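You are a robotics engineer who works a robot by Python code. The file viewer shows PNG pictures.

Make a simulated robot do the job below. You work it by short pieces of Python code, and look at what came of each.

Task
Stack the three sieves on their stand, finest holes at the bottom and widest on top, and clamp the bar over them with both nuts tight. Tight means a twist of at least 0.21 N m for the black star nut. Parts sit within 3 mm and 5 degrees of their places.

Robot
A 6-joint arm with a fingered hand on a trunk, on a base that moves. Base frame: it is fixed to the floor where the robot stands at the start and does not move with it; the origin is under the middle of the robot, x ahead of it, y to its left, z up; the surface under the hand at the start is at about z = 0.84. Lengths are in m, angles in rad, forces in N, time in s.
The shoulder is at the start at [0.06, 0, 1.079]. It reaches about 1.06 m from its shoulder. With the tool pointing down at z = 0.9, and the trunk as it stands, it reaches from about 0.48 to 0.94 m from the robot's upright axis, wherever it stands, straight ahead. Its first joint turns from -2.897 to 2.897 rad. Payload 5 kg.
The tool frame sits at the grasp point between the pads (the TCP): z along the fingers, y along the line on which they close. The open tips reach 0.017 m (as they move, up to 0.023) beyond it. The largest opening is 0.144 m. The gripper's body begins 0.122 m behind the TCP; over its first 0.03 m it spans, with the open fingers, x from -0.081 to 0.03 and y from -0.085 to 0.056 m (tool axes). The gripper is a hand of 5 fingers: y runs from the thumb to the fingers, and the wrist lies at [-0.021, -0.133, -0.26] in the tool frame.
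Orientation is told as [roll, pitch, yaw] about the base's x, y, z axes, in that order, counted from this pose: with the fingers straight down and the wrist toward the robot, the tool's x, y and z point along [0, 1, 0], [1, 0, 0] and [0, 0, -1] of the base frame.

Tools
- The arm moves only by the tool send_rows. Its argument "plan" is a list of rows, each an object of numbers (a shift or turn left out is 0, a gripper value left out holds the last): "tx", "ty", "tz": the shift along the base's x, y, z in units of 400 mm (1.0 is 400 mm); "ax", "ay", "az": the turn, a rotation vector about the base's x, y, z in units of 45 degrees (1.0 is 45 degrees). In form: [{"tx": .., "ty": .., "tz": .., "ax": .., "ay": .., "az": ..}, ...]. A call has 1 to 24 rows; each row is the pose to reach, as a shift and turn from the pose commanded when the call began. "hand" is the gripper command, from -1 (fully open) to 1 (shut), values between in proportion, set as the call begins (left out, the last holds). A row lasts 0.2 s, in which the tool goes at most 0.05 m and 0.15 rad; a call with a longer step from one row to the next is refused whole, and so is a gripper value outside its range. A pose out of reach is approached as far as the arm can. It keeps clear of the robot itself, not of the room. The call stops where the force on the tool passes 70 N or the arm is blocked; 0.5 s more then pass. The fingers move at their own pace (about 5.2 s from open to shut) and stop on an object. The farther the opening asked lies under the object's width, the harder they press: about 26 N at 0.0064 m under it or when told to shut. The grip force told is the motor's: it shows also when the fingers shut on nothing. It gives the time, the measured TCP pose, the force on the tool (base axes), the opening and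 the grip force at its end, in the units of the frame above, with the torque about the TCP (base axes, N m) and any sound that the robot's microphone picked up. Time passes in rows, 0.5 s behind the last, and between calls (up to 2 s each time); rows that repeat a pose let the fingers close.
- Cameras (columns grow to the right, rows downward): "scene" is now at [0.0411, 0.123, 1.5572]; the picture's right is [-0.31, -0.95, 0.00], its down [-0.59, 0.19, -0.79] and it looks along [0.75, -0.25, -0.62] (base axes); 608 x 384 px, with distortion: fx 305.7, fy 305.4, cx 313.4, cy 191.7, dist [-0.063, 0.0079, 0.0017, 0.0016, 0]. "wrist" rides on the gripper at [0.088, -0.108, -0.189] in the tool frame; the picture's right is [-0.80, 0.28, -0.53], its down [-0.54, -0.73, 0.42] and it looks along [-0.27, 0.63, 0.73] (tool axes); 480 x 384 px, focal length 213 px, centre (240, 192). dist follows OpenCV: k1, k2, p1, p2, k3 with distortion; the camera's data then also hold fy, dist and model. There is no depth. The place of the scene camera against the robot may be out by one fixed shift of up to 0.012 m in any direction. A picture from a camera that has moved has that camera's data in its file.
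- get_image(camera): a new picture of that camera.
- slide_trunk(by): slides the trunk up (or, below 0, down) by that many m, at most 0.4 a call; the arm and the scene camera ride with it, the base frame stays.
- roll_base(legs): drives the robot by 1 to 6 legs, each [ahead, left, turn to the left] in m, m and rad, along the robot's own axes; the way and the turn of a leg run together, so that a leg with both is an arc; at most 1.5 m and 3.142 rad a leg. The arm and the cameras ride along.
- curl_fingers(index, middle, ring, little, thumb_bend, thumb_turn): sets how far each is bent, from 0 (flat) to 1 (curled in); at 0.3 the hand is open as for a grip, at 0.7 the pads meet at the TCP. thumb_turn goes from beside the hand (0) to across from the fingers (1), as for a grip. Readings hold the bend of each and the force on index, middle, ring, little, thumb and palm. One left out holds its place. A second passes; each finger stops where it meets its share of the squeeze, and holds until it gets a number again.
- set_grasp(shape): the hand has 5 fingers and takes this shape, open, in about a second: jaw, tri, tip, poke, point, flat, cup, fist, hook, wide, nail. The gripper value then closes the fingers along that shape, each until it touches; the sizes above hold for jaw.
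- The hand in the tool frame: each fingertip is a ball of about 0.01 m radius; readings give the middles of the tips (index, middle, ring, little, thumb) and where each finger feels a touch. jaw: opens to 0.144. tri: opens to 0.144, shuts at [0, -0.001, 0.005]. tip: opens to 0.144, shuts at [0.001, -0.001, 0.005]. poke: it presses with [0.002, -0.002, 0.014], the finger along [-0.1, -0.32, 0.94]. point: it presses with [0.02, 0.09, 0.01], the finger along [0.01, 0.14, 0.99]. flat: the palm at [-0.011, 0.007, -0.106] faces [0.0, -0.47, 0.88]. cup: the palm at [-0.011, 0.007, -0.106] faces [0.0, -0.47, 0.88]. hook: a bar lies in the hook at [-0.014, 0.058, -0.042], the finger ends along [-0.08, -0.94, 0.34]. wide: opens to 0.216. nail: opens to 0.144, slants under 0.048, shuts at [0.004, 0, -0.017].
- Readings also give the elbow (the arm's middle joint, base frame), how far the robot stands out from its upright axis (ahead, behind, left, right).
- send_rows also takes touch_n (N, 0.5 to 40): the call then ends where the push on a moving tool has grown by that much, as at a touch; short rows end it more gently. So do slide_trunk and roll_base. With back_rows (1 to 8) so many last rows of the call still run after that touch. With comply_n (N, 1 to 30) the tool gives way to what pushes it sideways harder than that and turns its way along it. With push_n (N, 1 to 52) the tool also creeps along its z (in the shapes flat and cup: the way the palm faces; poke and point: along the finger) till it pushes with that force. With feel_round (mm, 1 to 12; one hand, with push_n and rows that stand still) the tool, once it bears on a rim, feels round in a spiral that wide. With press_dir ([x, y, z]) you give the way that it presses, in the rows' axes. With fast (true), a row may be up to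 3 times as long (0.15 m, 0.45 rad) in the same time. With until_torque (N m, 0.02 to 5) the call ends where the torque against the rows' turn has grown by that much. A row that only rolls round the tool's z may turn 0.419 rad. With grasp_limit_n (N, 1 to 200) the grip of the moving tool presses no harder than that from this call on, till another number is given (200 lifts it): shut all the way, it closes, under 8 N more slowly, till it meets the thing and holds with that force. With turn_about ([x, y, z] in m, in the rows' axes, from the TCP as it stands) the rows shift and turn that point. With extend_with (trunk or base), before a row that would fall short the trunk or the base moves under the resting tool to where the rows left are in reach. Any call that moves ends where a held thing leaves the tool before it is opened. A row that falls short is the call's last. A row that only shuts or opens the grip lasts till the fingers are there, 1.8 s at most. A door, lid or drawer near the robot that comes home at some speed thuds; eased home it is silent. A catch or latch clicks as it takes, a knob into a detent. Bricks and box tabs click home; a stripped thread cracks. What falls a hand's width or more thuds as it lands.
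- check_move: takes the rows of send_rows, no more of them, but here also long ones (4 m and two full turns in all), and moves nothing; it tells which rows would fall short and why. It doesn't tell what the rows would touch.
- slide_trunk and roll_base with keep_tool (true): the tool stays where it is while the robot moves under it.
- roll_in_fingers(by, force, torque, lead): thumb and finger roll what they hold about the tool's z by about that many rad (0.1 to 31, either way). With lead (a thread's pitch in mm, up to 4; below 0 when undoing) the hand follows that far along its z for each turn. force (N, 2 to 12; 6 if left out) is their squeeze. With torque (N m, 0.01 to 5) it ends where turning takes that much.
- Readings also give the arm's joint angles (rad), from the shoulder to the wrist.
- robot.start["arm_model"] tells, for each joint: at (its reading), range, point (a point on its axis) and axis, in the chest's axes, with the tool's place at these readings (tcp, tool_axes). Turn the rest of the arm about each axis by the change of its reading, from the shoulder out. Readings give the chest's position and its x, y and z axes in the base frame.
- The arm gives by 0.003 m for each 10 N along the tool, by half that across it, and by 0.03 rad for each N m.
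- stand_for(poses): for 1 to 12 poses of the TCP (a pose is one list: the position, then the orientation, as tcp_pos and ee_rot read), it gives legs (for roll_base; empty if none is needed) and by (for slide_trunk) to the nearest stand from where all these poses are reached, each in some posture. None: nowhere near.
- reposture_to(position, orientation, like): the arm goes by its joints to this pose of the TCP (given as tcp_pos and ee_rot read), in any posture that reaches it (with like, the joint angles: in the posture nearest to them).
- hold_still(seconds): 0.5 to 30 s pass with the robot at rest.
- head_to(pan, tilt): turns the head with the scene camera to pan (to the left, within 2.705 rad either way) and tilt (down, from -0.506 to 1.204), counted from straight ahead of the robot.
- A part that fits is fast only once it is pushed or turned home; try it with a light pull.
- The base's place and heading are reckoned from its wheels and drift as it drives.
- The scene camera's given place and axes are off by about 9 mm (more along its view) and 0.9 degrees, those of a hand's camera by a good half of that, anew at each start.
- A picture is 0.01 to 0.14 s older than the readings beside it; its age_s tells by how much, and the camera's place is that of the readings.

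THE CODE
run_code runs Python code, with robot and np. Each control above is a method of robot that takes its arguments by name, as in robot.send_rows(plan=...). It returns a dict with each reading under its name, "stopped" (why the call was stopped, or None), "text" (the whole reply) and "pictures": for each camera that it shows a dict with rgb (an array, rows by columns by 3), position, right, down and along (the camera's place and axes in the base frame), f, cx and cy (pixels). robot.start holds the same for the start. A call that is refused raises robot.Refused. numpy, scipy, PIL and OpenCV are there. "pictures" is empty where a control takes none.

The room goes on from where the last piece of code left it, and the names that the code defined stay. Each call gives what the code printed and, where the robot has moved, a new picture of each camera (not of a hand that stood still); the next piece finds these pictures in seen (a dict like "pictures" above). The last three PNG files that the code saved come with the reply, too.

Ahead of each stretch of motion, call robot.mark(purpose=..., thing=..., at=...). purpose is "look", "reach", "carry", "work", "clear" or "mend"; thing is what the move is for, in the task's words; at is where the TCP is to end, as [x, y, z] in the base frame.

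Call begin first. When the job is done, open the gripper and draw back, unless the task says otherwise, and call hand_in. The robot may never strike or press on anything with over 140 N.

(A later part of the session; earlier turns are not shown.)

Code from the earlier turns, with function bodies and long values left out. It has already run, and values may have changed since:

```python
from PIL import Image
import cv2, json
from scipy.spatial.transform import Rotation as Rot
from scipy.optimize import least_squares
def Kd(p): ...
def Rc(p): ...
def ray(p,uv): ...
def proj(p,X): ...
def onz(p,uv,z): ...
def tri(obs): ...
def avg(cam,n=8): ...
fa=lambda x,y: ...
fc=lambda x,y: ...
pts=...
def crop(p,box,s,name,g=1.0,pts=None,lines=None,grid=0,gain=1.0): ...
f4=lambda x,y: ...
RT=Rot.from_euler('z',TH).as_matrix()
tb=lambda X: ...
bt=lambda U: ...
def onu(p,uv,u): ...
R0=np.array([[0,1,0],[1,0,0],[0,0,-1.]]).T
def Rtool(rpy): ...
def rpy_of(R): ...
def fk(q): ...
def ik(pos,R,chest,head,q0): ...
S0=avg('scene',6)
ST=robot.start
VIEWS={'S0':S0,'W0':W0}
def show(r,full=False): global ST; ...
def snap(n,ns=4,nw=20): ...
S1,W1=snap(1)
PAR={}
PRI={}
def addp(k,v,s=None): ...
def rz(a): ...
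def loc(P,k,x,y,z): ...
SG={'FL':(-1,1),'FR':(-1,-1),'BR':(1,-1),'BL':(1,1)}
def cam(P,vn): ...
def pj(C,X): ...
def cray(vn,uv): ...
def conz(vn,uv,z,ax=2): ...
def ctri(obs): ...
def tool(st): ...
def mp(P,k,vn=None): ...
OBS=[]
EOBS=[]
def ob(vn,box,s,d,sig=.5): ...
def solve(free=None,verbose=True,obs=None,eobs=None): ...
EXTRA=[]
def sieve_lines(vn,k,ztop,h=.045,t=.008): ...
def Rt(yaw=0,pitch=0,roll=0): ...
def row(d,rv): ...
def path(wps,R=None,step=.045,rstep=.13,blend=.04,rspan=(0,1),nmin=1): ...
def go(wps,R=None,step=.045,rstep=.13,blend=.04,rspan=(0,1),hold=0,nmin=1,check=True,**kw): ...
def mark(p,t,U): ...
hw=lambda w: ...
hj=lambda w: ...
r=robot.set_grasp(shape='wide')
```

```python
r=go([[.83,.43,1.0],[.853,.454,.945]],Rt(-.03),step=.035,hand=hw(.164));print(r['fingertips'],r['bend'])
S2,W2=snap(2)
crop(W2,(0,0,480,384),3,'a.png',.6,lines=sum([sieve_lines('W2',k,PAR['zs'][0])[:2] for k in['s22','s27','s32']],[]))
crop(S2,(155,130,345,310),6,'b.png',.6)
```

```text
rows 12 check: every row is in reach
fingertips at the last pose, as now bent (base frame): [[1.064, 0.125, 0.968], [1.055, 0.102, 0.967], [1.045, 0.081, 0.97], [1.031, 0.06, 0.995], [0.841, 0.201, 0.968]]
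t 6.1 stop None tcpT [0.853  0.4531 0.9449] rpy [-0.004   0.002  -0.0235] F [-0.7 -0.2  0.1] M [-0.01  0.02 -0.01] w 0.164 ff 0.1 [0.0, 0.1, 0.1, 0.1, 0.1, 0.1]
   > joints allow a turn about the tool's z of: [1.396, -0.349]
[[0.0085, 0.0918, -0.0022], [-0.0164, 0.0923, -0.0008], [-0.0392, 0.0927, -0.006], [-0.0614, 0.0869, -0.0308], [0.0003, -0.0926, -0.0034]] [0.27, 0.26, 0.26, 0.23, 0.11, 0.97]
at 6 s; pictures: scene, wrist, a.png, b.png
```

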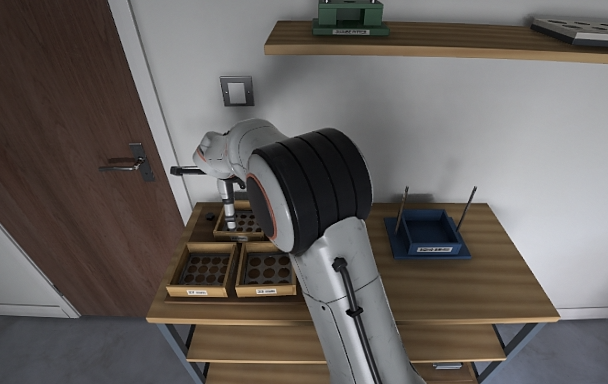

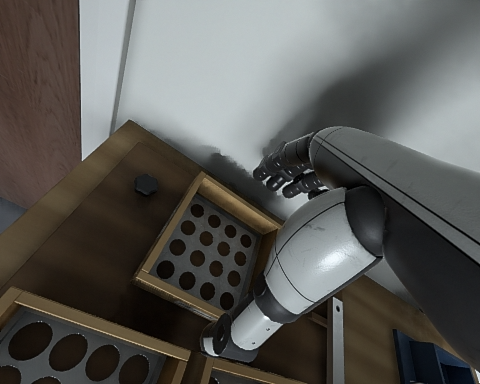

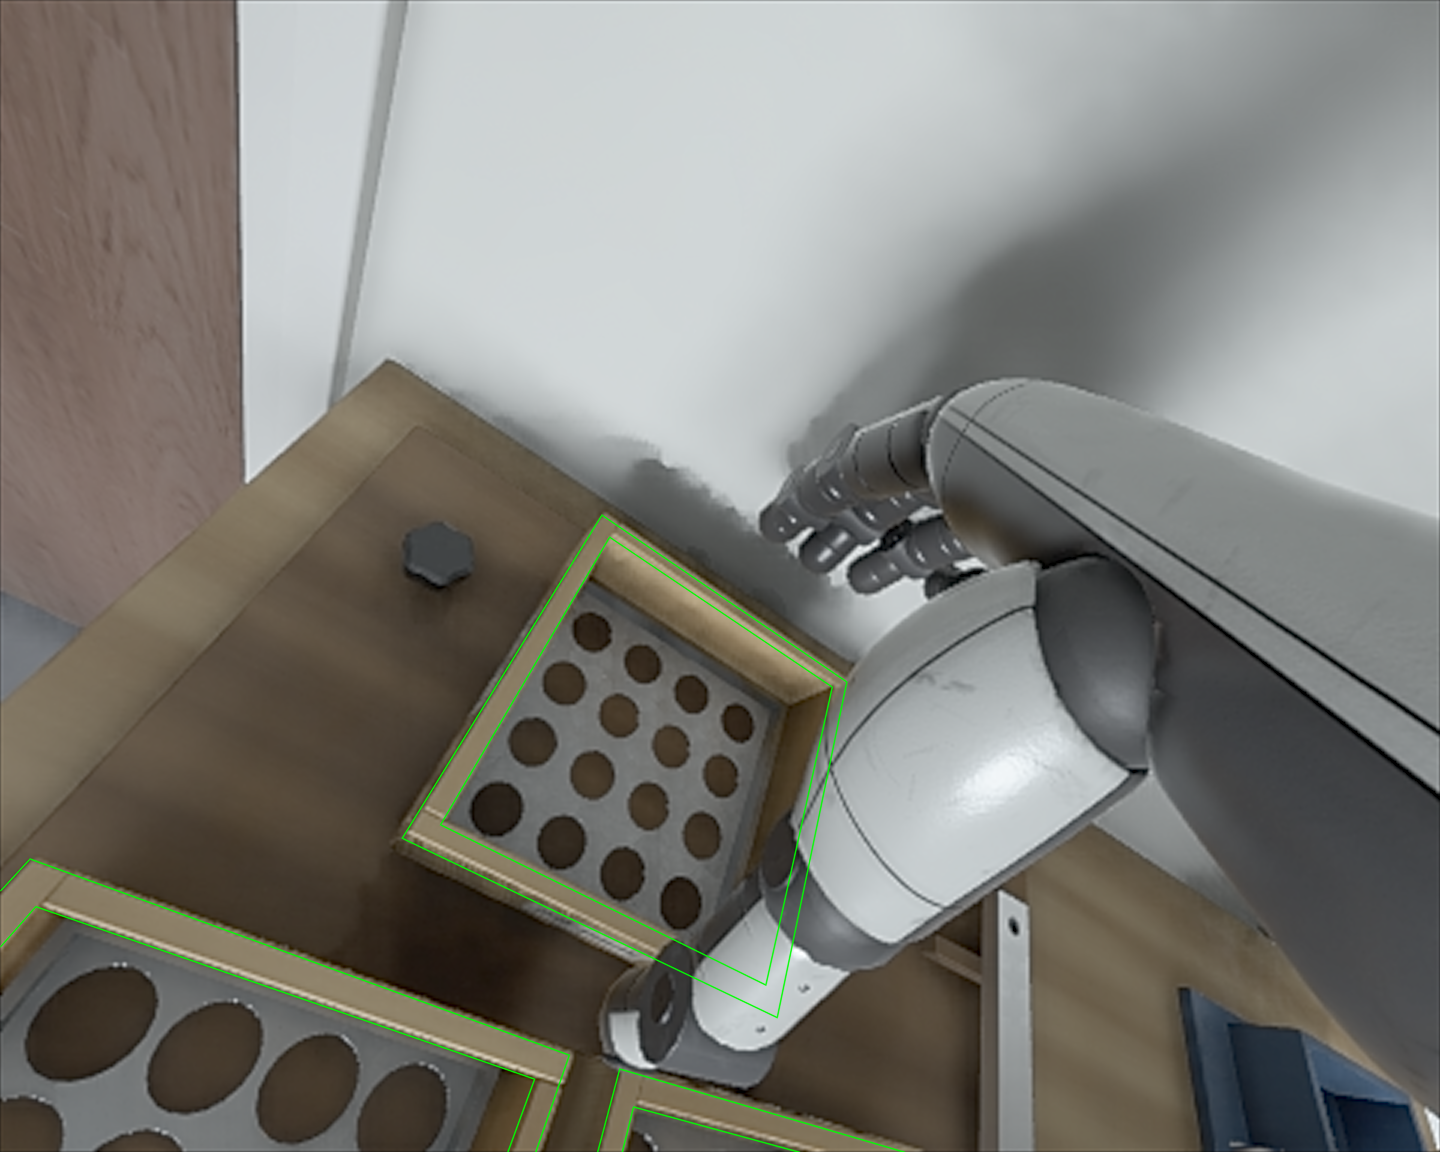

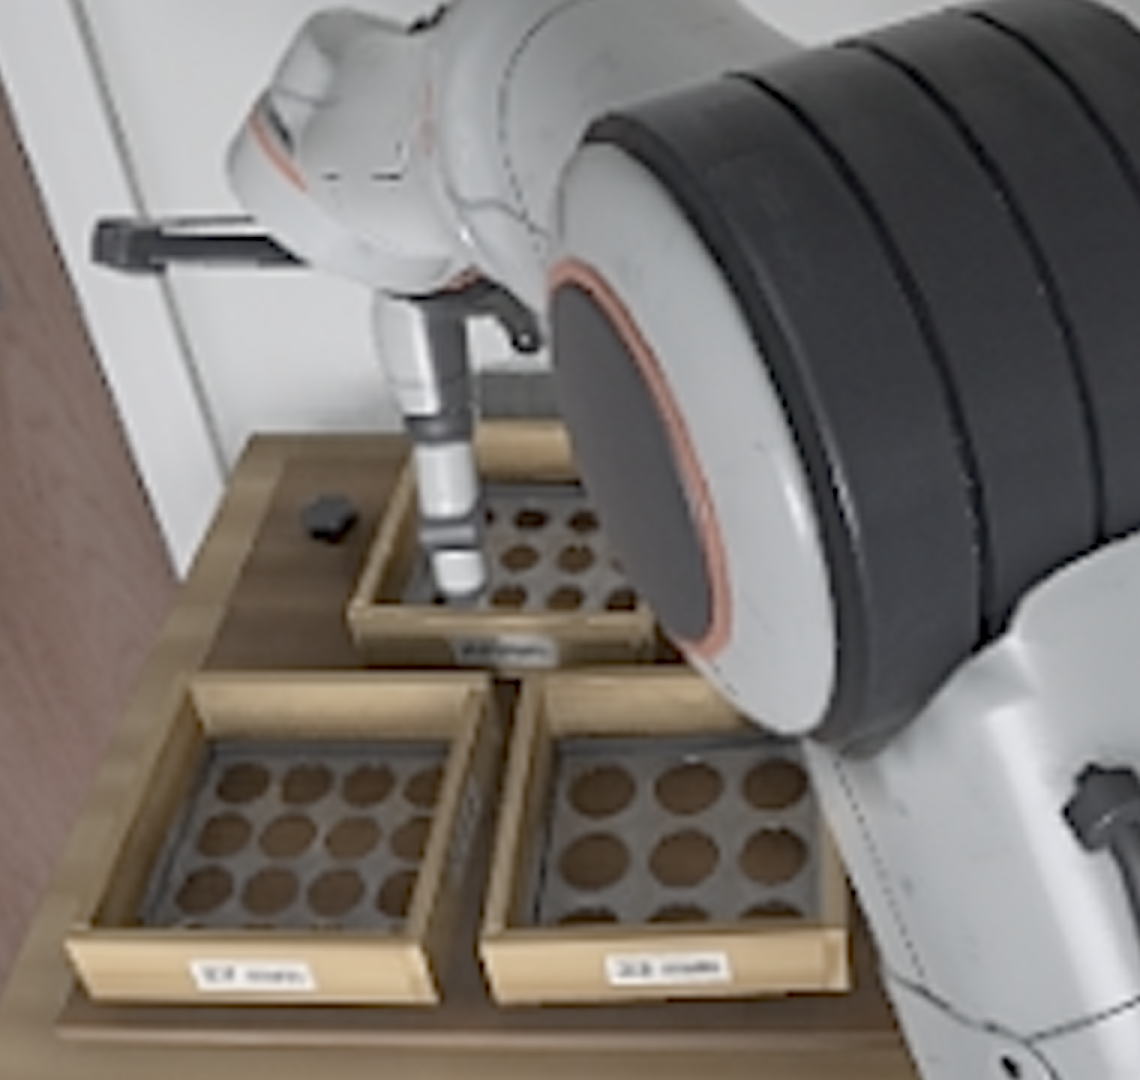

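```python
from scipy.ndimage import map_coordinates,gaussian_filter1d
def samp(vn,uv):
    a=VIEWS[vn]['rgbf'];sh=uv.shape[:-1];q=uv.reshape(-1,2)
    return np.stack([map_coordinates(a[...,c],[q[:,1],q[:,0]],order=1,mode='constant') for c in range(3)],-1).reshape(*sh,3)
def rect(vn,c,z,half,res=.0004,g=.6,R=np.eye(3),gain=1):
    n=int(2*half/res);t=half-(np.arange(n)+.5)*res;U,V=np.meshgrid(t,t,indexing='ij')
    X=np.array([c[0],c[1],z])+np.c_[U.ravel(),V.ravel(),0*U.ravel()]@R.T;uv=pj(cam(PAR,vn),X).reshape(n,n,2).astype(np.float32)
    b=cv2.remap(VIEWS[vn]['rgbf'].astype(np.float32),uv[...,0],uv[...,1],cv2.INTER_CUBIC)
    return (255*np.clip(gain*b/255,0,1)**g).astype(np.uint8)
rows=[]
for k in['s22','s27','s32']:
    rows.append(np.hstack([rect(v,PAR[k],.853,.08,R=rz(PAR[k][2])) for v in['S1','W0','W1','W2']]))
Image.fromarray(np.vstack(rows)).save('a.png')
crop(S2,(370,175,500,270),10,'b.png',.6)
crop(W2,(110,150,300,340),7,'c.png',.6)
```

```text
at 6 s; pictures: a.png, b.png, c.png
```

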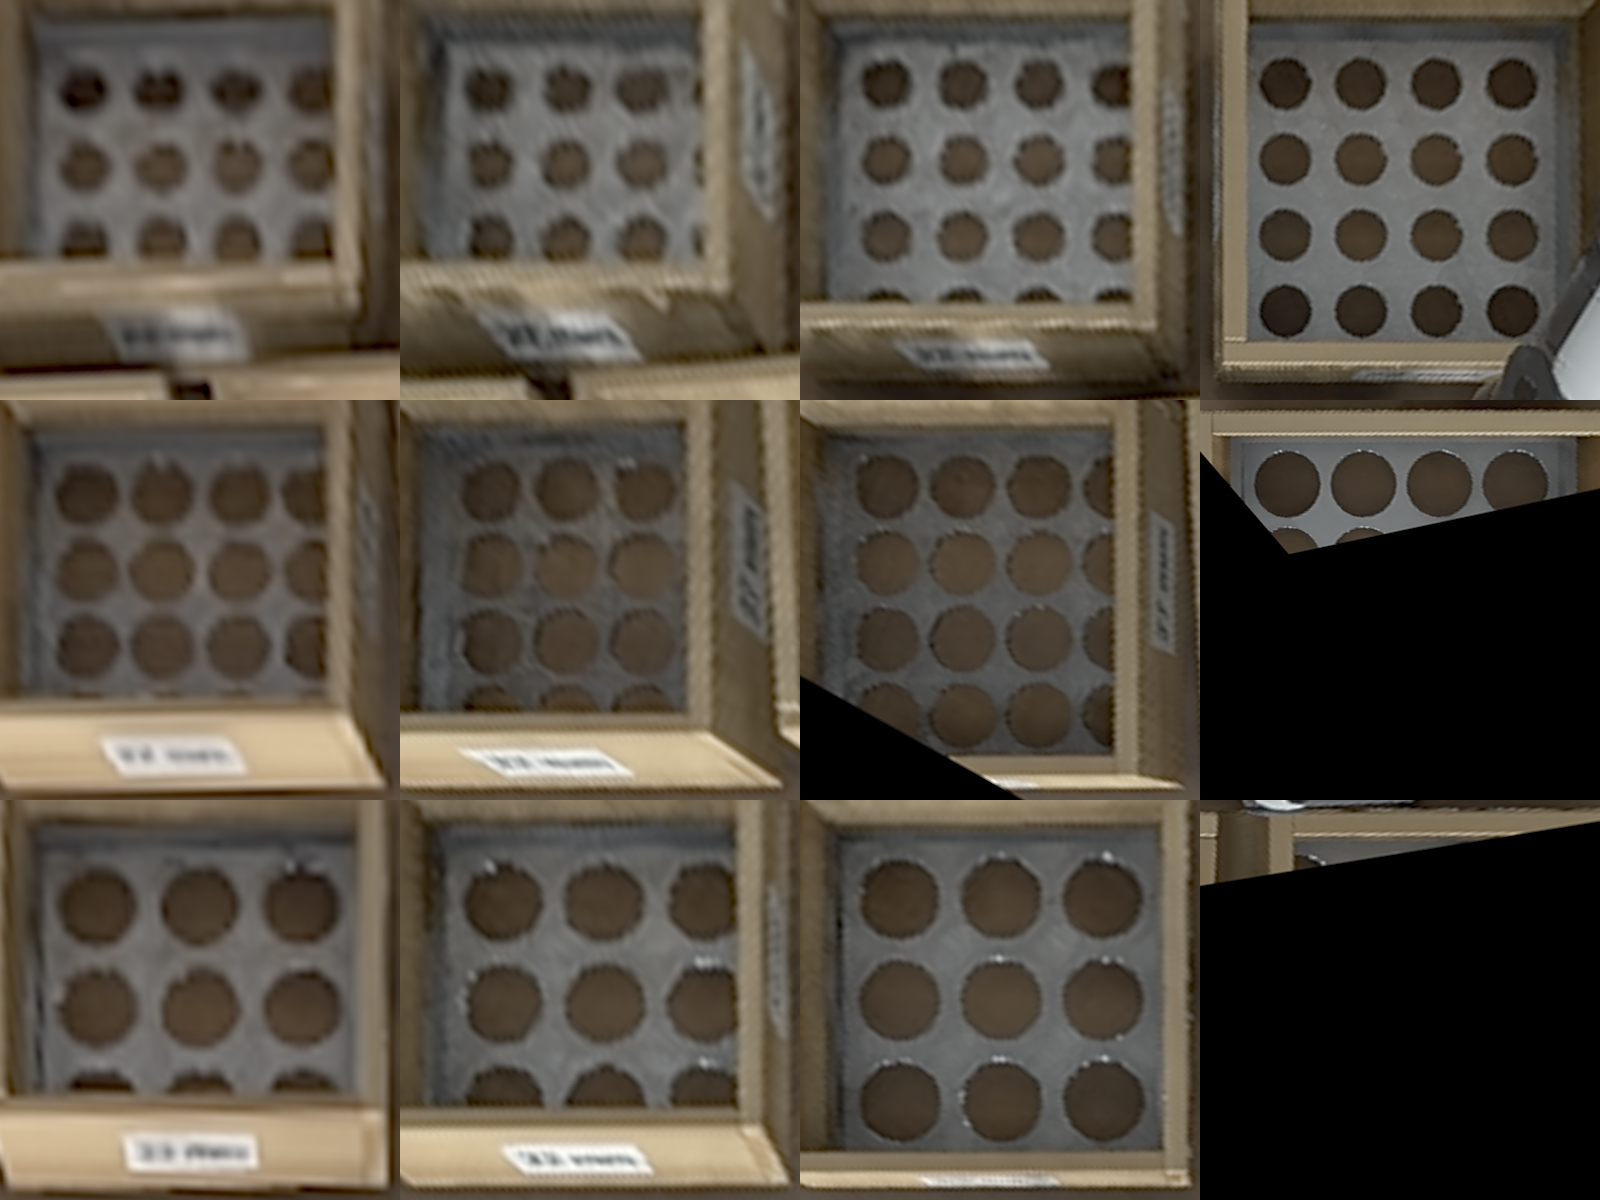

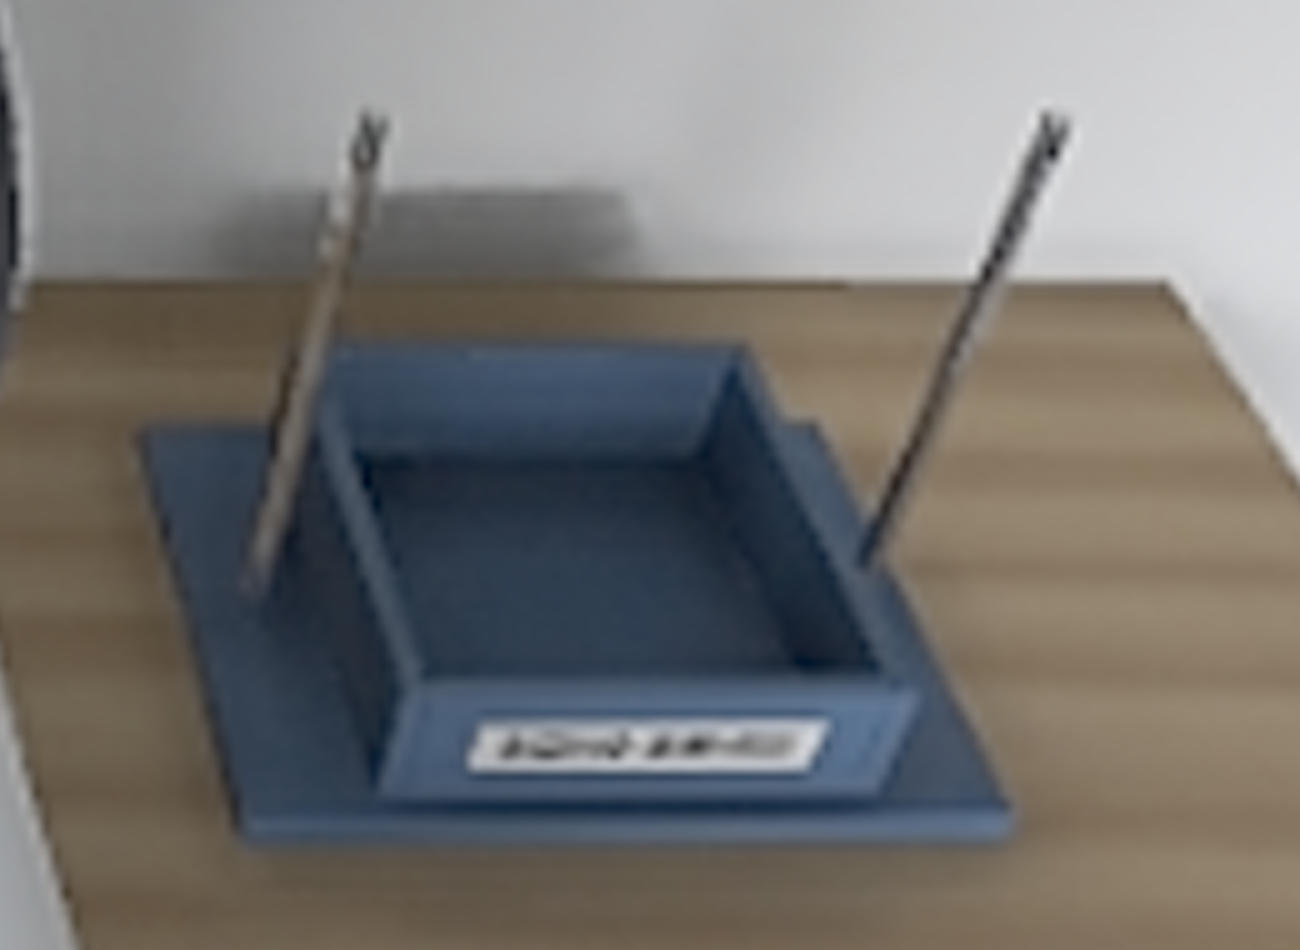

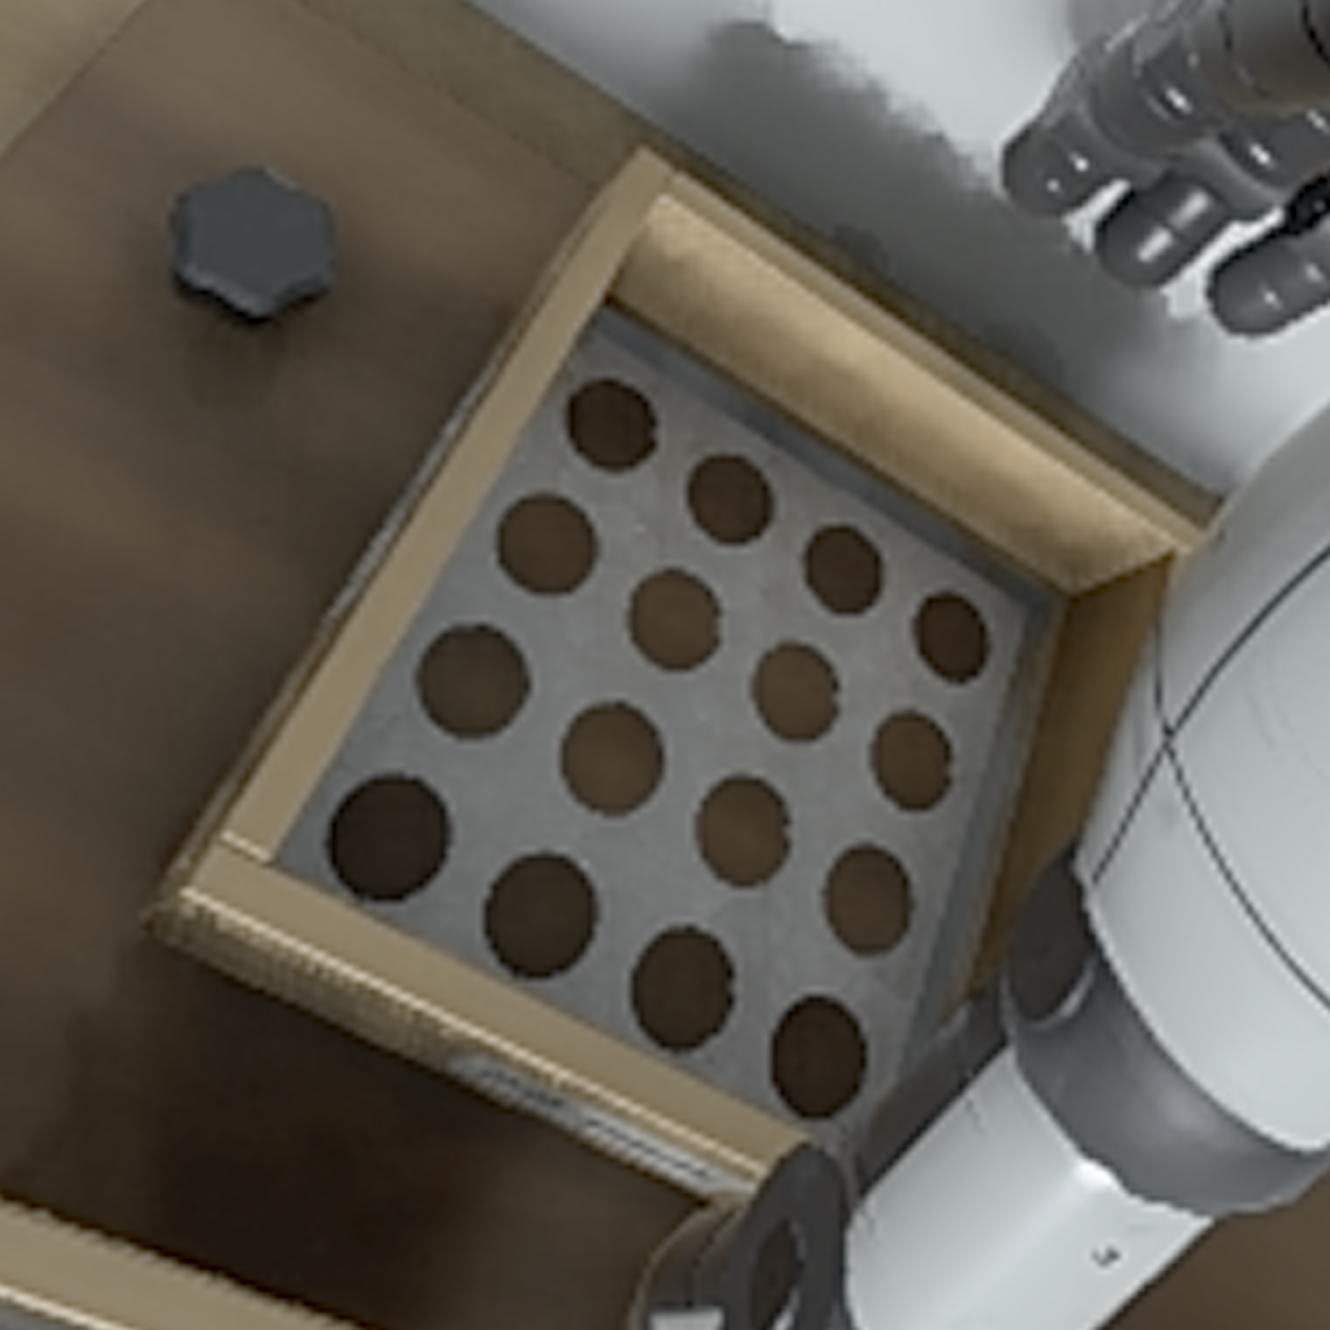

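```python
addp('span',.1212,.003);addp('dh',.0445,.005);addp('t',.008,.001);addp('h',.045,.003);addp('pl',[.085,.115],.01)
def fr(P,k,vn):
    o=P[k]
    if k[0]=='H':
        p=VIEWS[vn]
        if 'tool' not in p: p['tool']=tool(p['st'])
        t,R=p['tool'];R=R@R0.T
        if 'eW'+vn[1:] in P:
            e=P['eW'+vn[1:]];E=cv2.Rodrigues(e[3:])[0];c=tb(VIEWS['W'+vn[1:]]['position']);t=c+E@(t-c)+e[:3];R=E@R
        return t+R@o[:3],R@cv2.Rodrigues(o[3:])[0]
    if k[0]=='P': return o[:3],cv2.Rodrigues(o[3:])[0]
    return np.array([o[0],o[1],P[{'s':'zs','p':'zp','b':'zbar'}[k[0]]][0]]),rz(o[2])
class L:
    def __init__(s,k,f,name=''): s.k,s.f,s.name=k,f,name
    def __call__(s,P,vn): o,R=fr(P,s.k,vn);return o+R@np.array(s.f(P),float)
    def __repr__(s): return s.k+':'+s.name
def holept(k,i,j):
    n=3 if k[1:3]=='32' else 4
    return L(k,lambda P:[((n-1)/2-i)*P['span'][0]/n,((n-1)/2-j)*P['span'][0]/n,-P['dh'][0]],'h%d%d'%(i,j))
def cor(k,c,inner=False,bot=False):
    s=SG[c];return L(k,lambda P:[s[0]*(P['a'][0]-inner*P['t'][0]),s[1]*(P['a'][0]-inner*P['t'][0]),-bot*P['h'][0]],c+'i'*inner+'b'*bot)
def holes(vn,k,ij,sig=.3,out=None):
    rad={'22':.0102,'27':.0128,'32':.0153}[k[1:3]];C=cam(PAR,vn);o,R=fr(PAR,k,vn);out=OBS if out is None else out;rr=[]
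    for i,j in ij:
        f=holept(k,i,j);c=f(PAR,vn)
        for it in range(3):
            an=np.linspace(0,2*np.pi,40,endpoint=False);d=np.c_[np.cos(an),np.sin(an),0*an]@R.T;rs=np.linspace(rad-.005,rad+.0035,35)
            I=samp(vn,pj(C,(c+d[:,None]*rs[None,:,None]).reshape(-1,3)).reshape(40,35,2))
            g=np.gradient(gaussian_filter1d(I[...,2]-.45*I[...,0],2.5,axis=1),axis=1);e=rs[g.argmax(1)]
            s=least_squares(lambda x:x[0]*np.cos(an)+x[1]*np.sin(an)+x[2]-e,[0,0,rad],loss='soft_l1',f_scale=.0003)
            c=c+R@[s.x[0],s.x[1],0]
        rr.append((round(s.x[2]*1e3,1),round(np.median(np.abs(s.fun))*1e3,2)))
        out.append((vn,f,pj(C,c)[0],sig))
    print(vn,k,np.mean(rr,0),np.max(rr,0))
G=lambda a,b:[(i,j) for i in a for j in b]
holes('W2','s22',G(range(4),range(4)),.25);holes('W2','s27',G([0],range(4)),.4)
holes('W1','s22',G(range(3),range(3)));holes('W1','s27',G(range(3),range(3)));holes('W1','s32',G(range(3),range(3)))
holes('W0','s22',G([0,2],[0,2]));holes('W0','s27',G([0,2],[0,2]));holes('W0','s32',G(range(2),range(2)))
holes('S1','s22',G([0,1],[0,2]));holes('S1','s27',G([0,2],[0,2]));holes('S1','s32',G(range(2),[0,2]))
OBS[:]=[o for o in OBS if (o[0],o[1]) not in [('S1','panBL'),('S1','panFL'),('S0','s22FL'),('S0','s22FR'),('W1','s27BL'),('S1','rodLt'),('S1','rodLb')]]
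def plc(c): s=SG[c];return L('pan',lambda P:[s[0]*P['pl'][0],s[1]*P['pl'][1],P['zpl'][0]-P['zp'][0]],'pl'+c)
ob('S2',(370,175),10,{'panFL':(405,692),'panFR':(920,692),'panBR':(745,342),'rodLt':(374,122),'rodRt':(1056,122),'rodLb':(253,590),'tabBR':(1168,282),plc('BL'):(137,426),plc('BR'):(818,424),plc('FL'):(237,815),plc('FR'):(1020,812),cor('pan','FL',bot=True):(378,799),cor('pan','FR',bot=True):(880,797)})
ob('W2',(110,150),7,{'s22BL':(641,146),'s22FL':(178,893),'nutL':(254,233),cor('s22','FL',True):(272,862),cor('s22','BR',True):(1175,552),cor('s22','BR',True,True):(1068,598),cor('s22','FL',False,True):(143,927)})
ob('W2',(0,0),3,{'s27BL':(31,858),'s27BR':(571,1055),'s32BL':(621,1069),'holeF':(1014,927),'tabBL':(388,359)},.7)
for v in ['W0','W1','W2']: addp('e'+v,np.zeros(6),[.0004]*3+[.001]*3)
import time;t0=time.time();solve();print(time.time()-t0)
```

```text
W2 s22 [10.5125  0.1263] [10.6   0.22]
W2 s27 [13.075  0.21 ] [13.2   0.51]
W1 s22 [10.3667  0.3122] [10.6   0.36]
W1 s27 [13.2     0.2256] [13.5  0.3]
W1 s32 [16.2444  0.2389] [16.4   0.36]
W0 s22 [10.125   0.6875] [10.3   0.82]
W0 s27 [12.775   0.3725] [13.4   0.45]
W0 s32 [16.1     0.3475] [16.3   0.39]
S1 s22 [10.1     0.5575] [10.6   0.68]
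S1 s27 [12.925  0.405] [13.2   0.51]
S1 s32 [15.85    0.3575] [16.1  0.4]
cost 167.7 n 467
Sr [ 0.0089 -0.009  -0.0023] +- [0.002  0.0023 0.0022]
St [0.0046 0.0055 0.0041] +- [0.002  0.0018 0.0044]
Wr [0.001  0.0029 0.0004] +- [0.0019 0.0015 0.0022]
Wt [-0.0057  0.0005  0.0026] +- [0.0009 0.001  0.0027]
Sf [0.0007] +- [0.0033]
Wf [-0.002] +- [0.0023]
b0 [-0.0031 -0.0007 -0.0001] +- [0.0009 0.0011 0.0012]
a [0.0749] +- [0.0002]
zs [0.8976] +- [0.0015]
zp [0.8956] +- [0.002]
zt [0.8375] +- [0.0024]
zb [0.8514] +- [0.0021]
s22 [ 0.8561  0.45   -0.0319] +- [0.0019 0.0011 0.0031]
s27 [0.6716 0.5258 0.0018] +- [0.0022 0.0013 0.0031]
s32 [0.6765 0.3544 0.0497] +- [0.002  0.001  0.0033]
pan [ 0.8157 -0.1178  0.0005] +- [0.0022 0.0015 0.0043]
bar [0.7714 0.2098 0.0003] +- [0.002  0.0009 0.0041]
zbar [0.8703] +- [0.0018]
hd [0.0952] +- [0.0005]
bl [0.111] +- [0.0006]
bw [0.0119] +- [0.0005]
zrod [1.0441] +- [0.0018]
zpl [0.8533] +- [0.0022]
nutL [0.8911 0.5729] +- [0.0022 0.0015]
nutR [0.8955 0.3378] +- [0.0026 0.0013]
zn [0.8656] +- [0.0022]
tab [ 0.5446  0.9885 -0.3978  0.6528 -0.0012] +- [0.0029 0.0028 0.0051 0.0038 0.0033]
brd [0.5888 0.1635 0.6092 0.0071] +- [0.0024 0.0027 0.0038 0.0036]
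span [0.1221] +- [0.0004]
dh [0.0469] +- [0.0003]
t [0.0081] +- [0.0003]
h [0.041] +- [0.0011]
pl [0.0827 0.1159] +- [0.001  0.0009]
  res S0 s32BL [1.2 0.2]
  res W0 s32FR [1.5 0.2]
  res W0 s22FR [1.2 0. ]
  res S1 s22FR [-1.   1.1]
  res S2 rodLb [-0.1  1.6]
  res W2 s22:BRib [-1.1 -0.1]
  res W2 s22:FLb [-1.2 -0.1]
6.918367862701416
at 6 s; pictures: none, as the robot has not moved
```

```python
r=go([[.856,.454,.92],[.856,.454,.885]],Rt(-.032),step=.02,rspan=(0,.5),touch_n=6)
if r['stopped'] is None:
    r=robot.send_rows(plan=[row([0,0,0],[0,0,0])]*3,hand=hw(.138),grasp_limit_n=18);show(r,True)
S3,W3=snap(3)
crop(W3,(100,100,400,384),4,'a.png',.6,lines=sum([sieve_lines('W3',k,PAR['zs'][0])[:2] for k in['s22','s27','s32']],[]))
```

```text
rows 5 check: every row is in reach
fingertips at the last pose, as now bent (base frame): [[1.044, 0.132, 0.888], [1.035, 0.109, 0.887], [1.028, 0.087, 0.892], [1.015, 0.069, 0.917], [0.868, 0.19, 0.888]]
t 8.9 stop None tcpT [0.8551 0.4546 0.8847] rpy [ 0.     -0.001  -0.0405] F [-0.2 -0.1 -0.2] M [-0.03 -0.02 -0.01] w 0.164 ff 0.1 [0.1, 0.1, 0.1, 0.1, 0.1, 0.0]
   > joints allow a turn about the tool's z of: [1.396, -0.175]
t 10.3 stop None tcpT [0.855  0.4547 0.885 ] rpy [ 0.002  -0.001  -0.0405] F [-0.8  0.2 -0.5] M [ 0.09 -0.01  0.02] w 0.1545 ff 18.2 [10.7, 3.0, 4.4, 0.0, 18.2, 0.1]
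clock: 10.3
tcp_pos: [0.9557, 0.1565, 0.885]
ee_rot: [0.002, -0.001, -0.367]
contact_force: [-0.7, 0.4, -0.5]
mean force: [0.17, -0.14, 0.41]
moment: [0.08, -0.04, 0.02]
grip_width: 0.1545
finger_force: 18.2
shape: wide
bend: [0.29, 0.29, 0.29, 0.3, 0.37, 0.97]
finger forces: [10.7, 3.0, 4.4, 0.0, 18.2, 0.1]
fingertips: [[0.009, 0.087, 0.0017], [-0.0162, 0.0864, 0.0012], [-0.0392, 0.0848, -0.0014], [-0.0605, 0.0793, -0.027], [-0.0003, -0.0815, 0.0022]]
touch: [[0.0089, 0.077, -0.0131], [-0.0161, 0.0765, 0.0014], [-0.0381, 0.0777, 0.0001], -, [0.0016, -0.073, -0.012]]
joint angles: [-0.223, 0.593, 0.0, 1.59, -0.895, 0.599, 1.012]
elbow: [0.4714, 0.1033, 1.3481]
joints allow a turn about the tool's z of: [1.396, -0.175]
trunk travel left (down, up): [-0.488, 0.102]
robot x, y, heading: [0.188, 0.0527, 0.002]
stands out: [0.871, 0.319, 0.319, 0.319]
chest position: [0.1887, 0.0539, 1.0791]
chest axes: [[1.0, 0.0004, -0.0015], [-0.0004, 1.0, -0.0008], [0.0015, 0.0008, 1.0]]
head pan, tilt: [-0.319, 0.665]
at 10 s; pictures: scene, wrist, a.png
```

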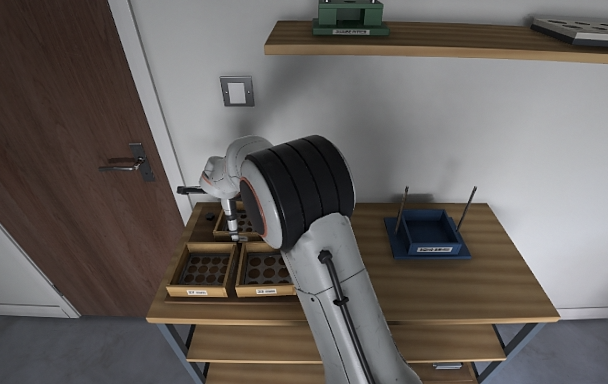

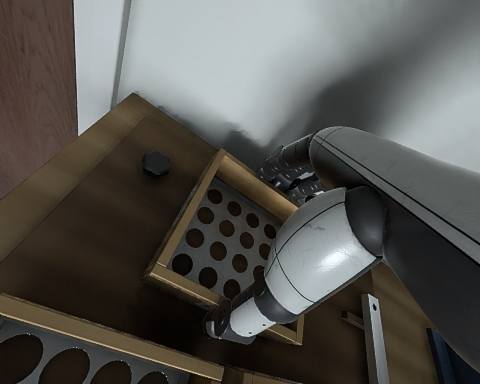

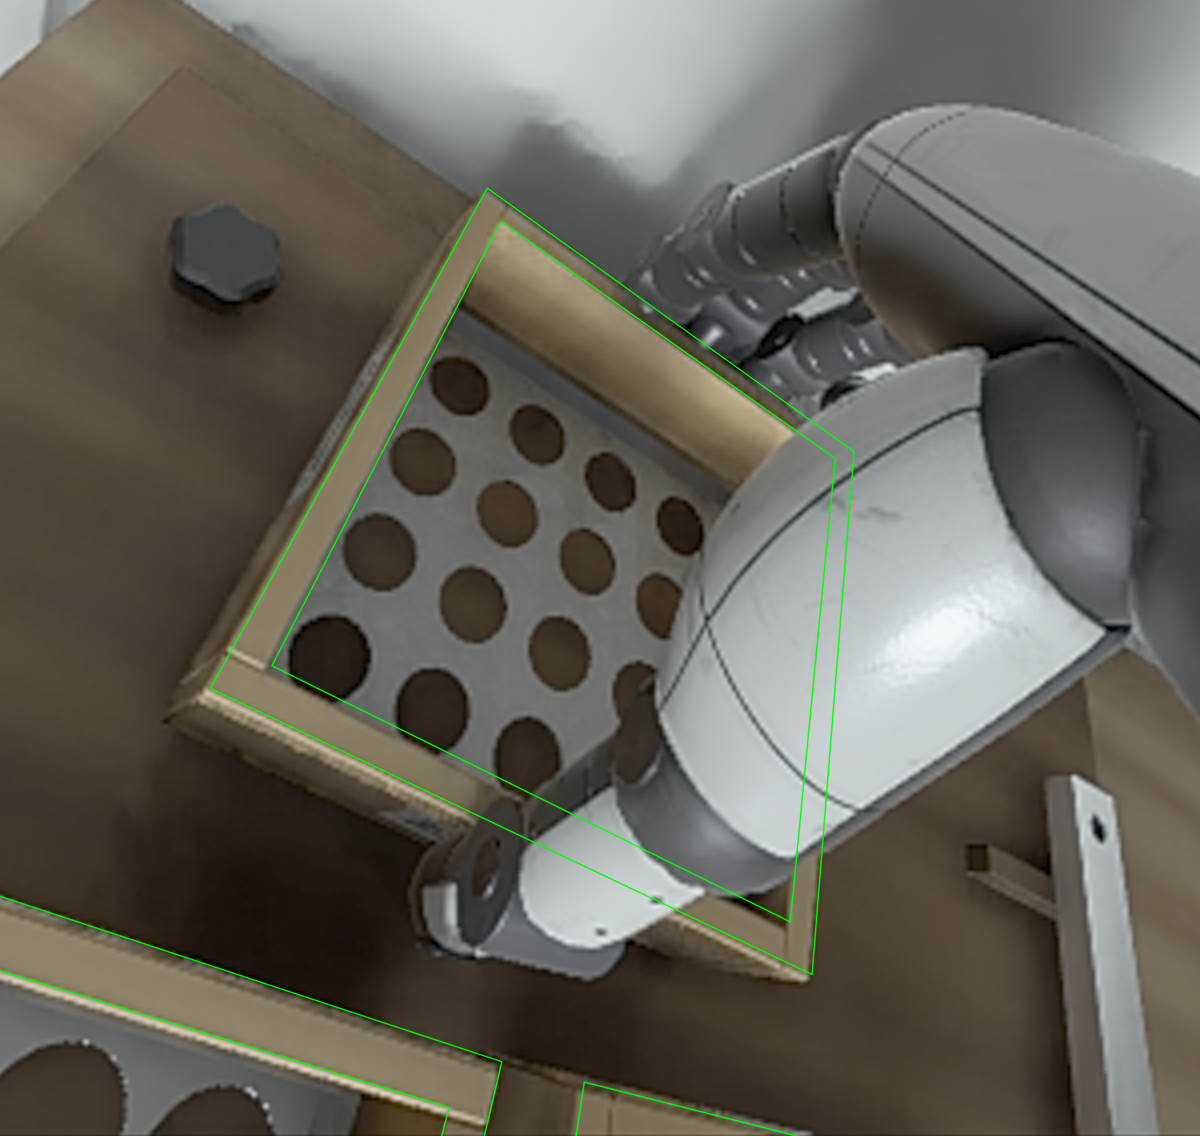

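```python
def simpath(pl):
    p0,Rs=tool(ST);q=np.array(ST['joint angles']);ch=np.array(ST['chest position'])
    for r_ in pl:
        p=bt(p0)+.4*np.array([r_['tx'],r_['ty'],r_['tz']]);R=Rot.from_rotvec(np.pi/4*np.array([r_['ax'],r_['ay'],r_['az']])).as_matrix()@RT@Rs
        q,e,Pj=ik(p,R,ch,0,q);w=tb(Pj[5]);d=np.linalg.norm([max(0,.745-w[0]),max(0,w[1]-.325),max(0,1.40-w[2])])
        print(tb(p).round(3),q[[0,1,3,4,5,6]].round(2),round(e,4),'shelf',round(d,3))
simpath(path([[.855,.4547,.975],[.665,.12,.99],[.665,-.114,.975],[.72,-.114,.965]],Rt(0),blend=.05,rspan=(.15,.8)))
w=tb(fk(VIEWS['S1']['st']['joint angles'])[2][5]+VIEWS['S1']['st']['chest position']);print(w,pj(cam(PAR,'S1'),w))
for uv in [(360,58),(375,58),(400,60),(344,85),(403,75)]:
    o,v=cray('S1',uv);d=w-o;print(uv,np.linalg.norm(d-v*(d@v)))
crop(W3,(0,270,400,384),4,'a.png',.6)
```

```text
[0.855 0.455 0.902] [-0.22  0.58  1.58 -0.87  0.63  0.96] 0.0 shelf 0.264
[0.855 0.454 0.937] [-0.22  0.53  1.55 -0.82  0.69  0.87] 0.0 shelf 0.234
[0.843 0.433 0.972] [-0.2   0.44  1.61 -0.78  0.72  0.79] 0.0 shelf 0.195
[0.821 0.395 0.978] [-0.16  0.33  1.74 -0.76  0.66  0.78] 0.0 shelf 0.18
[0.799 0.356 0.979] [-0.11  0.23  1.87 -0.74  0.6   0.75] 0.0 shelf 0.18
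[0.777 0.317 0.981] [-0.05  0.14  1.99 -0.69  0.55  0.7 ] 0.0 shelf 0.189
[0.755 0.278 0.983] [ 0.02  0.05  2.09 -0.62  0.5   0.6 ] 0.0 shelf 0.2
[0.732 0.239 0.985] [ 0.09 -0.04  2.18 -0.52  0.46  0.46] 0.0 shelf 0.213
[0.71  0.2   0.986] [ 0.19 -0.12  2.26 -0.37  0.43  0.26] 0.0 shelf 0.228
[0.688 0.161 0.988] [ 0.29 -0.2   2.33 -0.19  0.42  0.  ] 0.0 shelf 0.244
[0.671 0.119 0.989] [ 0.42 -0.24  2.37  0.03  0.43 -0.31] 0.0 shelf 0.257
[0.665 0.075 0.987] [ 0.56 -0.24  2.37  0.24  0.46 -0.64] 0.0 shelf 0.263
[0.665 0.03  0.984] [ 0.7  -0.19  2.34  0.4   0.51 -0.91] 0.0 shelf 0.264
[ 0.665 -0.015  0.981] [ 0.81 -0.13  2.29  0.5   0.56 -1.13] 0.0 shelf 0.266
[ 0.665 -0.06   0.978] [ 0.92 -0.07  2.23  0.56  0.62 -1.3 ] 0.0 shelf 0.267
[ 0.673 -0.103  0.974] [ 1.    0.03  2.14  0.58  0.67 -1.4 ] 0.0 shelf 0.264
[ 0.703 -0.114  0.968] [ 0.97  0.11  2.05  0.58  0.65 -1.38] 0.0 shelf 0.245
[ 0.72  -0.114  0.965] [ 0.95  0.15  2.01  0.57  0.64 -1.34] 0.0 shelf 0.236
[0.5693 0.148  1.3997] [[375.5908  90.8648]]
(360, 58) 0.048077278970009026
(375, 58) 0.04229472705836863
(400, 60) 0.049170720964304956
(344, 85) 0.04390854180002002
(403, 75) 0.04040034037529006
at 10 s; pictures: a.png
```

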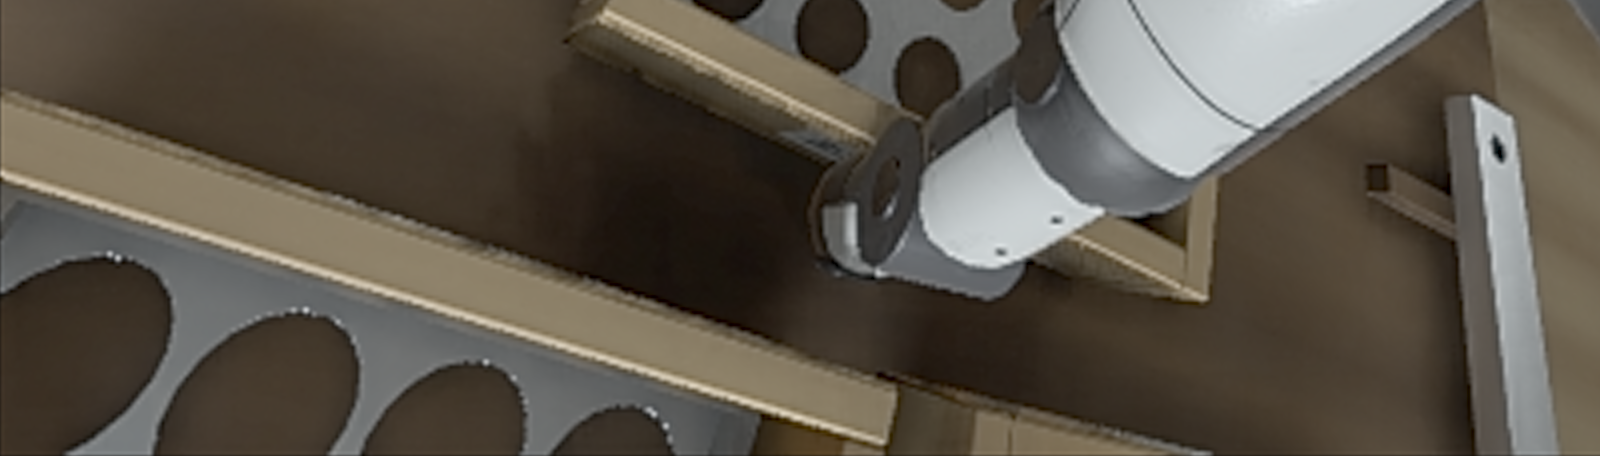

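```python
mark('carry','finest sieve (22 mm)',[.815,-.114,.925])
r=go([[.855,.4547,.955],[.845,.435,.97]],None,step=.028,blend=.02);print(r['touch'],r['fingertips'])
S4,W4=snap(4)
t,R=tool(W3['st']);R=R@R0.T
addp('H22',np.r_[R.T@(np.r_[PAR['s22'][:2],PAR['zs']]-t),0,0,0],[.02]*3+[.2]*3)
def box_lines(vn,k,bot=True):
    C=cam(PAR,vn);return [pj(C,[cor(k,c,i,b)(PAR,vn) for c in['FL','FR','BR','BL','FL']]) for i,b in[(False,False),(True,False),(False,True)][:2+bot]]
crop(W4,(0,80,480,384),3,'a.png',.6,lines=box_lines('W4','H22')+box_lines('W4','s27',False)+box_lines('W4','s32',False))
```

```text
rows 6 check: every row is in reach
fingertips at the last pose, as now bent (base frame): [[1.024, 0.119, 0.97], [1.014, 0.096, 0.969], [1.005, 0.075, 0.972], [0.992, 0.056, 0.998], [0.863, 0.171, 0.968]]
t 12.0 stop None tcpT [0.8434 0.4345 0.9696] rpy [ 0.002  -0.003  -0.0405] F [ 0.2  0.7 -2.9] M [ 0.03 -0.01  0.01] w 0.1524 ff 17.8 [11.4, 3.1, 3.0, 0.0, 17.5, 0.1]
   > touch: [[0.0097, 0.0759, -0.0116], [-0.0156, 0.0766, 0.0033], [-0.0393, 0.0769, -0.0014], -, [-0.0002, -0.0729, -0.0115]]
   > joints allow a turn about the tool's z of: [1.396, -0.349]
[[0.0097, 0.0759, -0.0116], [-0.0156, 0.0766, 0.0033], [-0.0393, 0.0769, -0.0014], None, [-0.0002, -0.0729, -0.0115]] [[0.008, 0.086, 0.0022], [-0.0159, 0.0843, 0.0031], [-0.0392, 0.0848, -0.0014], [-0.0608, 0.0795, -0.0258], [-0.0004, -0.083, 0.0024]]
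at 12 s; pictures: scene, wrist, a.png
```

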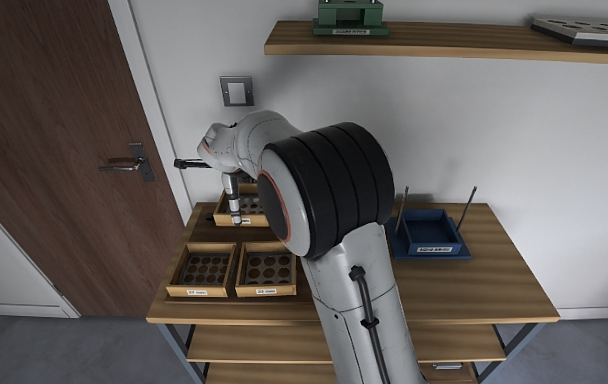

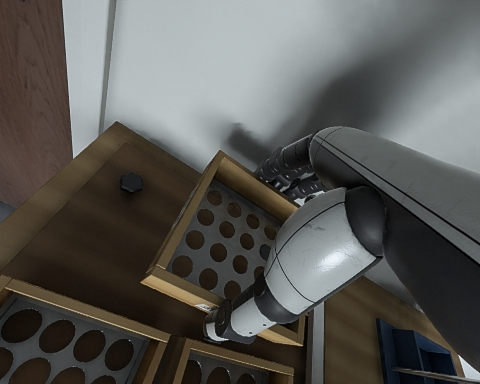

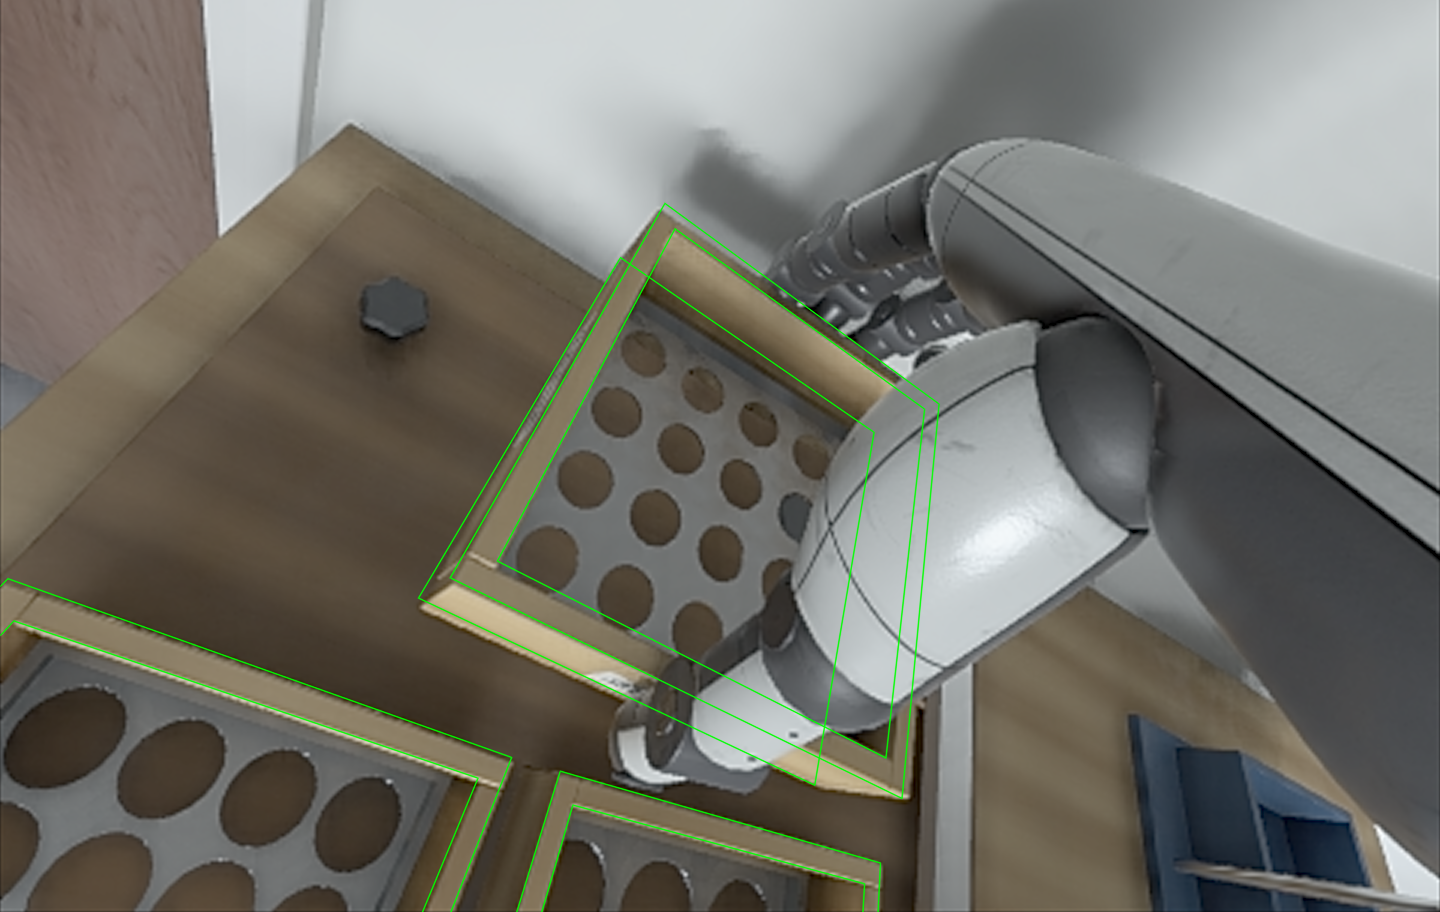

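```python
r=go([[.675,.10,.975],[.675,-.113,.97],[.816,-.113,.957]],Rt(-.008),blend=.05,rspan=(0,.7));print(r['fingertips'])
S5,W5=snap(5)
def stand_lines(vn):
    C=cam(PAR,vn)
    return box_lines(vn,'pan')+[pj(C,[plc(c)(PAR,vn) for c in['FL','FR','BR','BL','FL']])]+[pj(C,[mp(PAR,'rod'+s+'t'),mp(PAR,'rod'+s+'b')]) for s in'LR']
crop(W5,(80,110,380,384),4,'a.png',.6,lines=box_lines('W5','H22')+stand_lines('W5'))
crop(W5,(100,130,340,384),5,'b.png',.55)
crop(S5,(340,130,520,280),6,'c.png',.6)
```

```text
rows 18 check: every row is in reach
fingertips at the last pose, as now bent (base frame): [[0.822, -0.389, 0.956], [0.813, -0.411, 0.955], [0.806, -0.433, 0.959], [0.793, -0.452, 0.984], [0.659, -0.342, 0.956]]
t 14.9 stop stopped in row 13: the held thing left the tool; the commanded pose is now the measured one tcpT [ 0.677  -0.0476  0.9734] rpy [ 0.012   0.     -0.0065] F [ 0.2 -1.1  0.1] M [ 0.03 -0.01  0.03] w 0.1349 ff 0.1 [0.0, 0.1, 0.0, 0.0, 0.1, 0.0]
   > joints allow a turn about the tool's z of: [0.175, -1.745]
   > stopped in row 13: the held thing left the tool; the commanded pose is now the measured one
[[0.0092, 0.0783, 0.0052], [-0.0161, 0.0791, 0.0047], [-0.0391, 0.0806, 0.0009], [-0.0618, 0.0774, -0.0255], [0.0008, -0.0804, 0.0033]]
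at 15 s; pictures: scene, wrist, a.png, b.png, c.png
```

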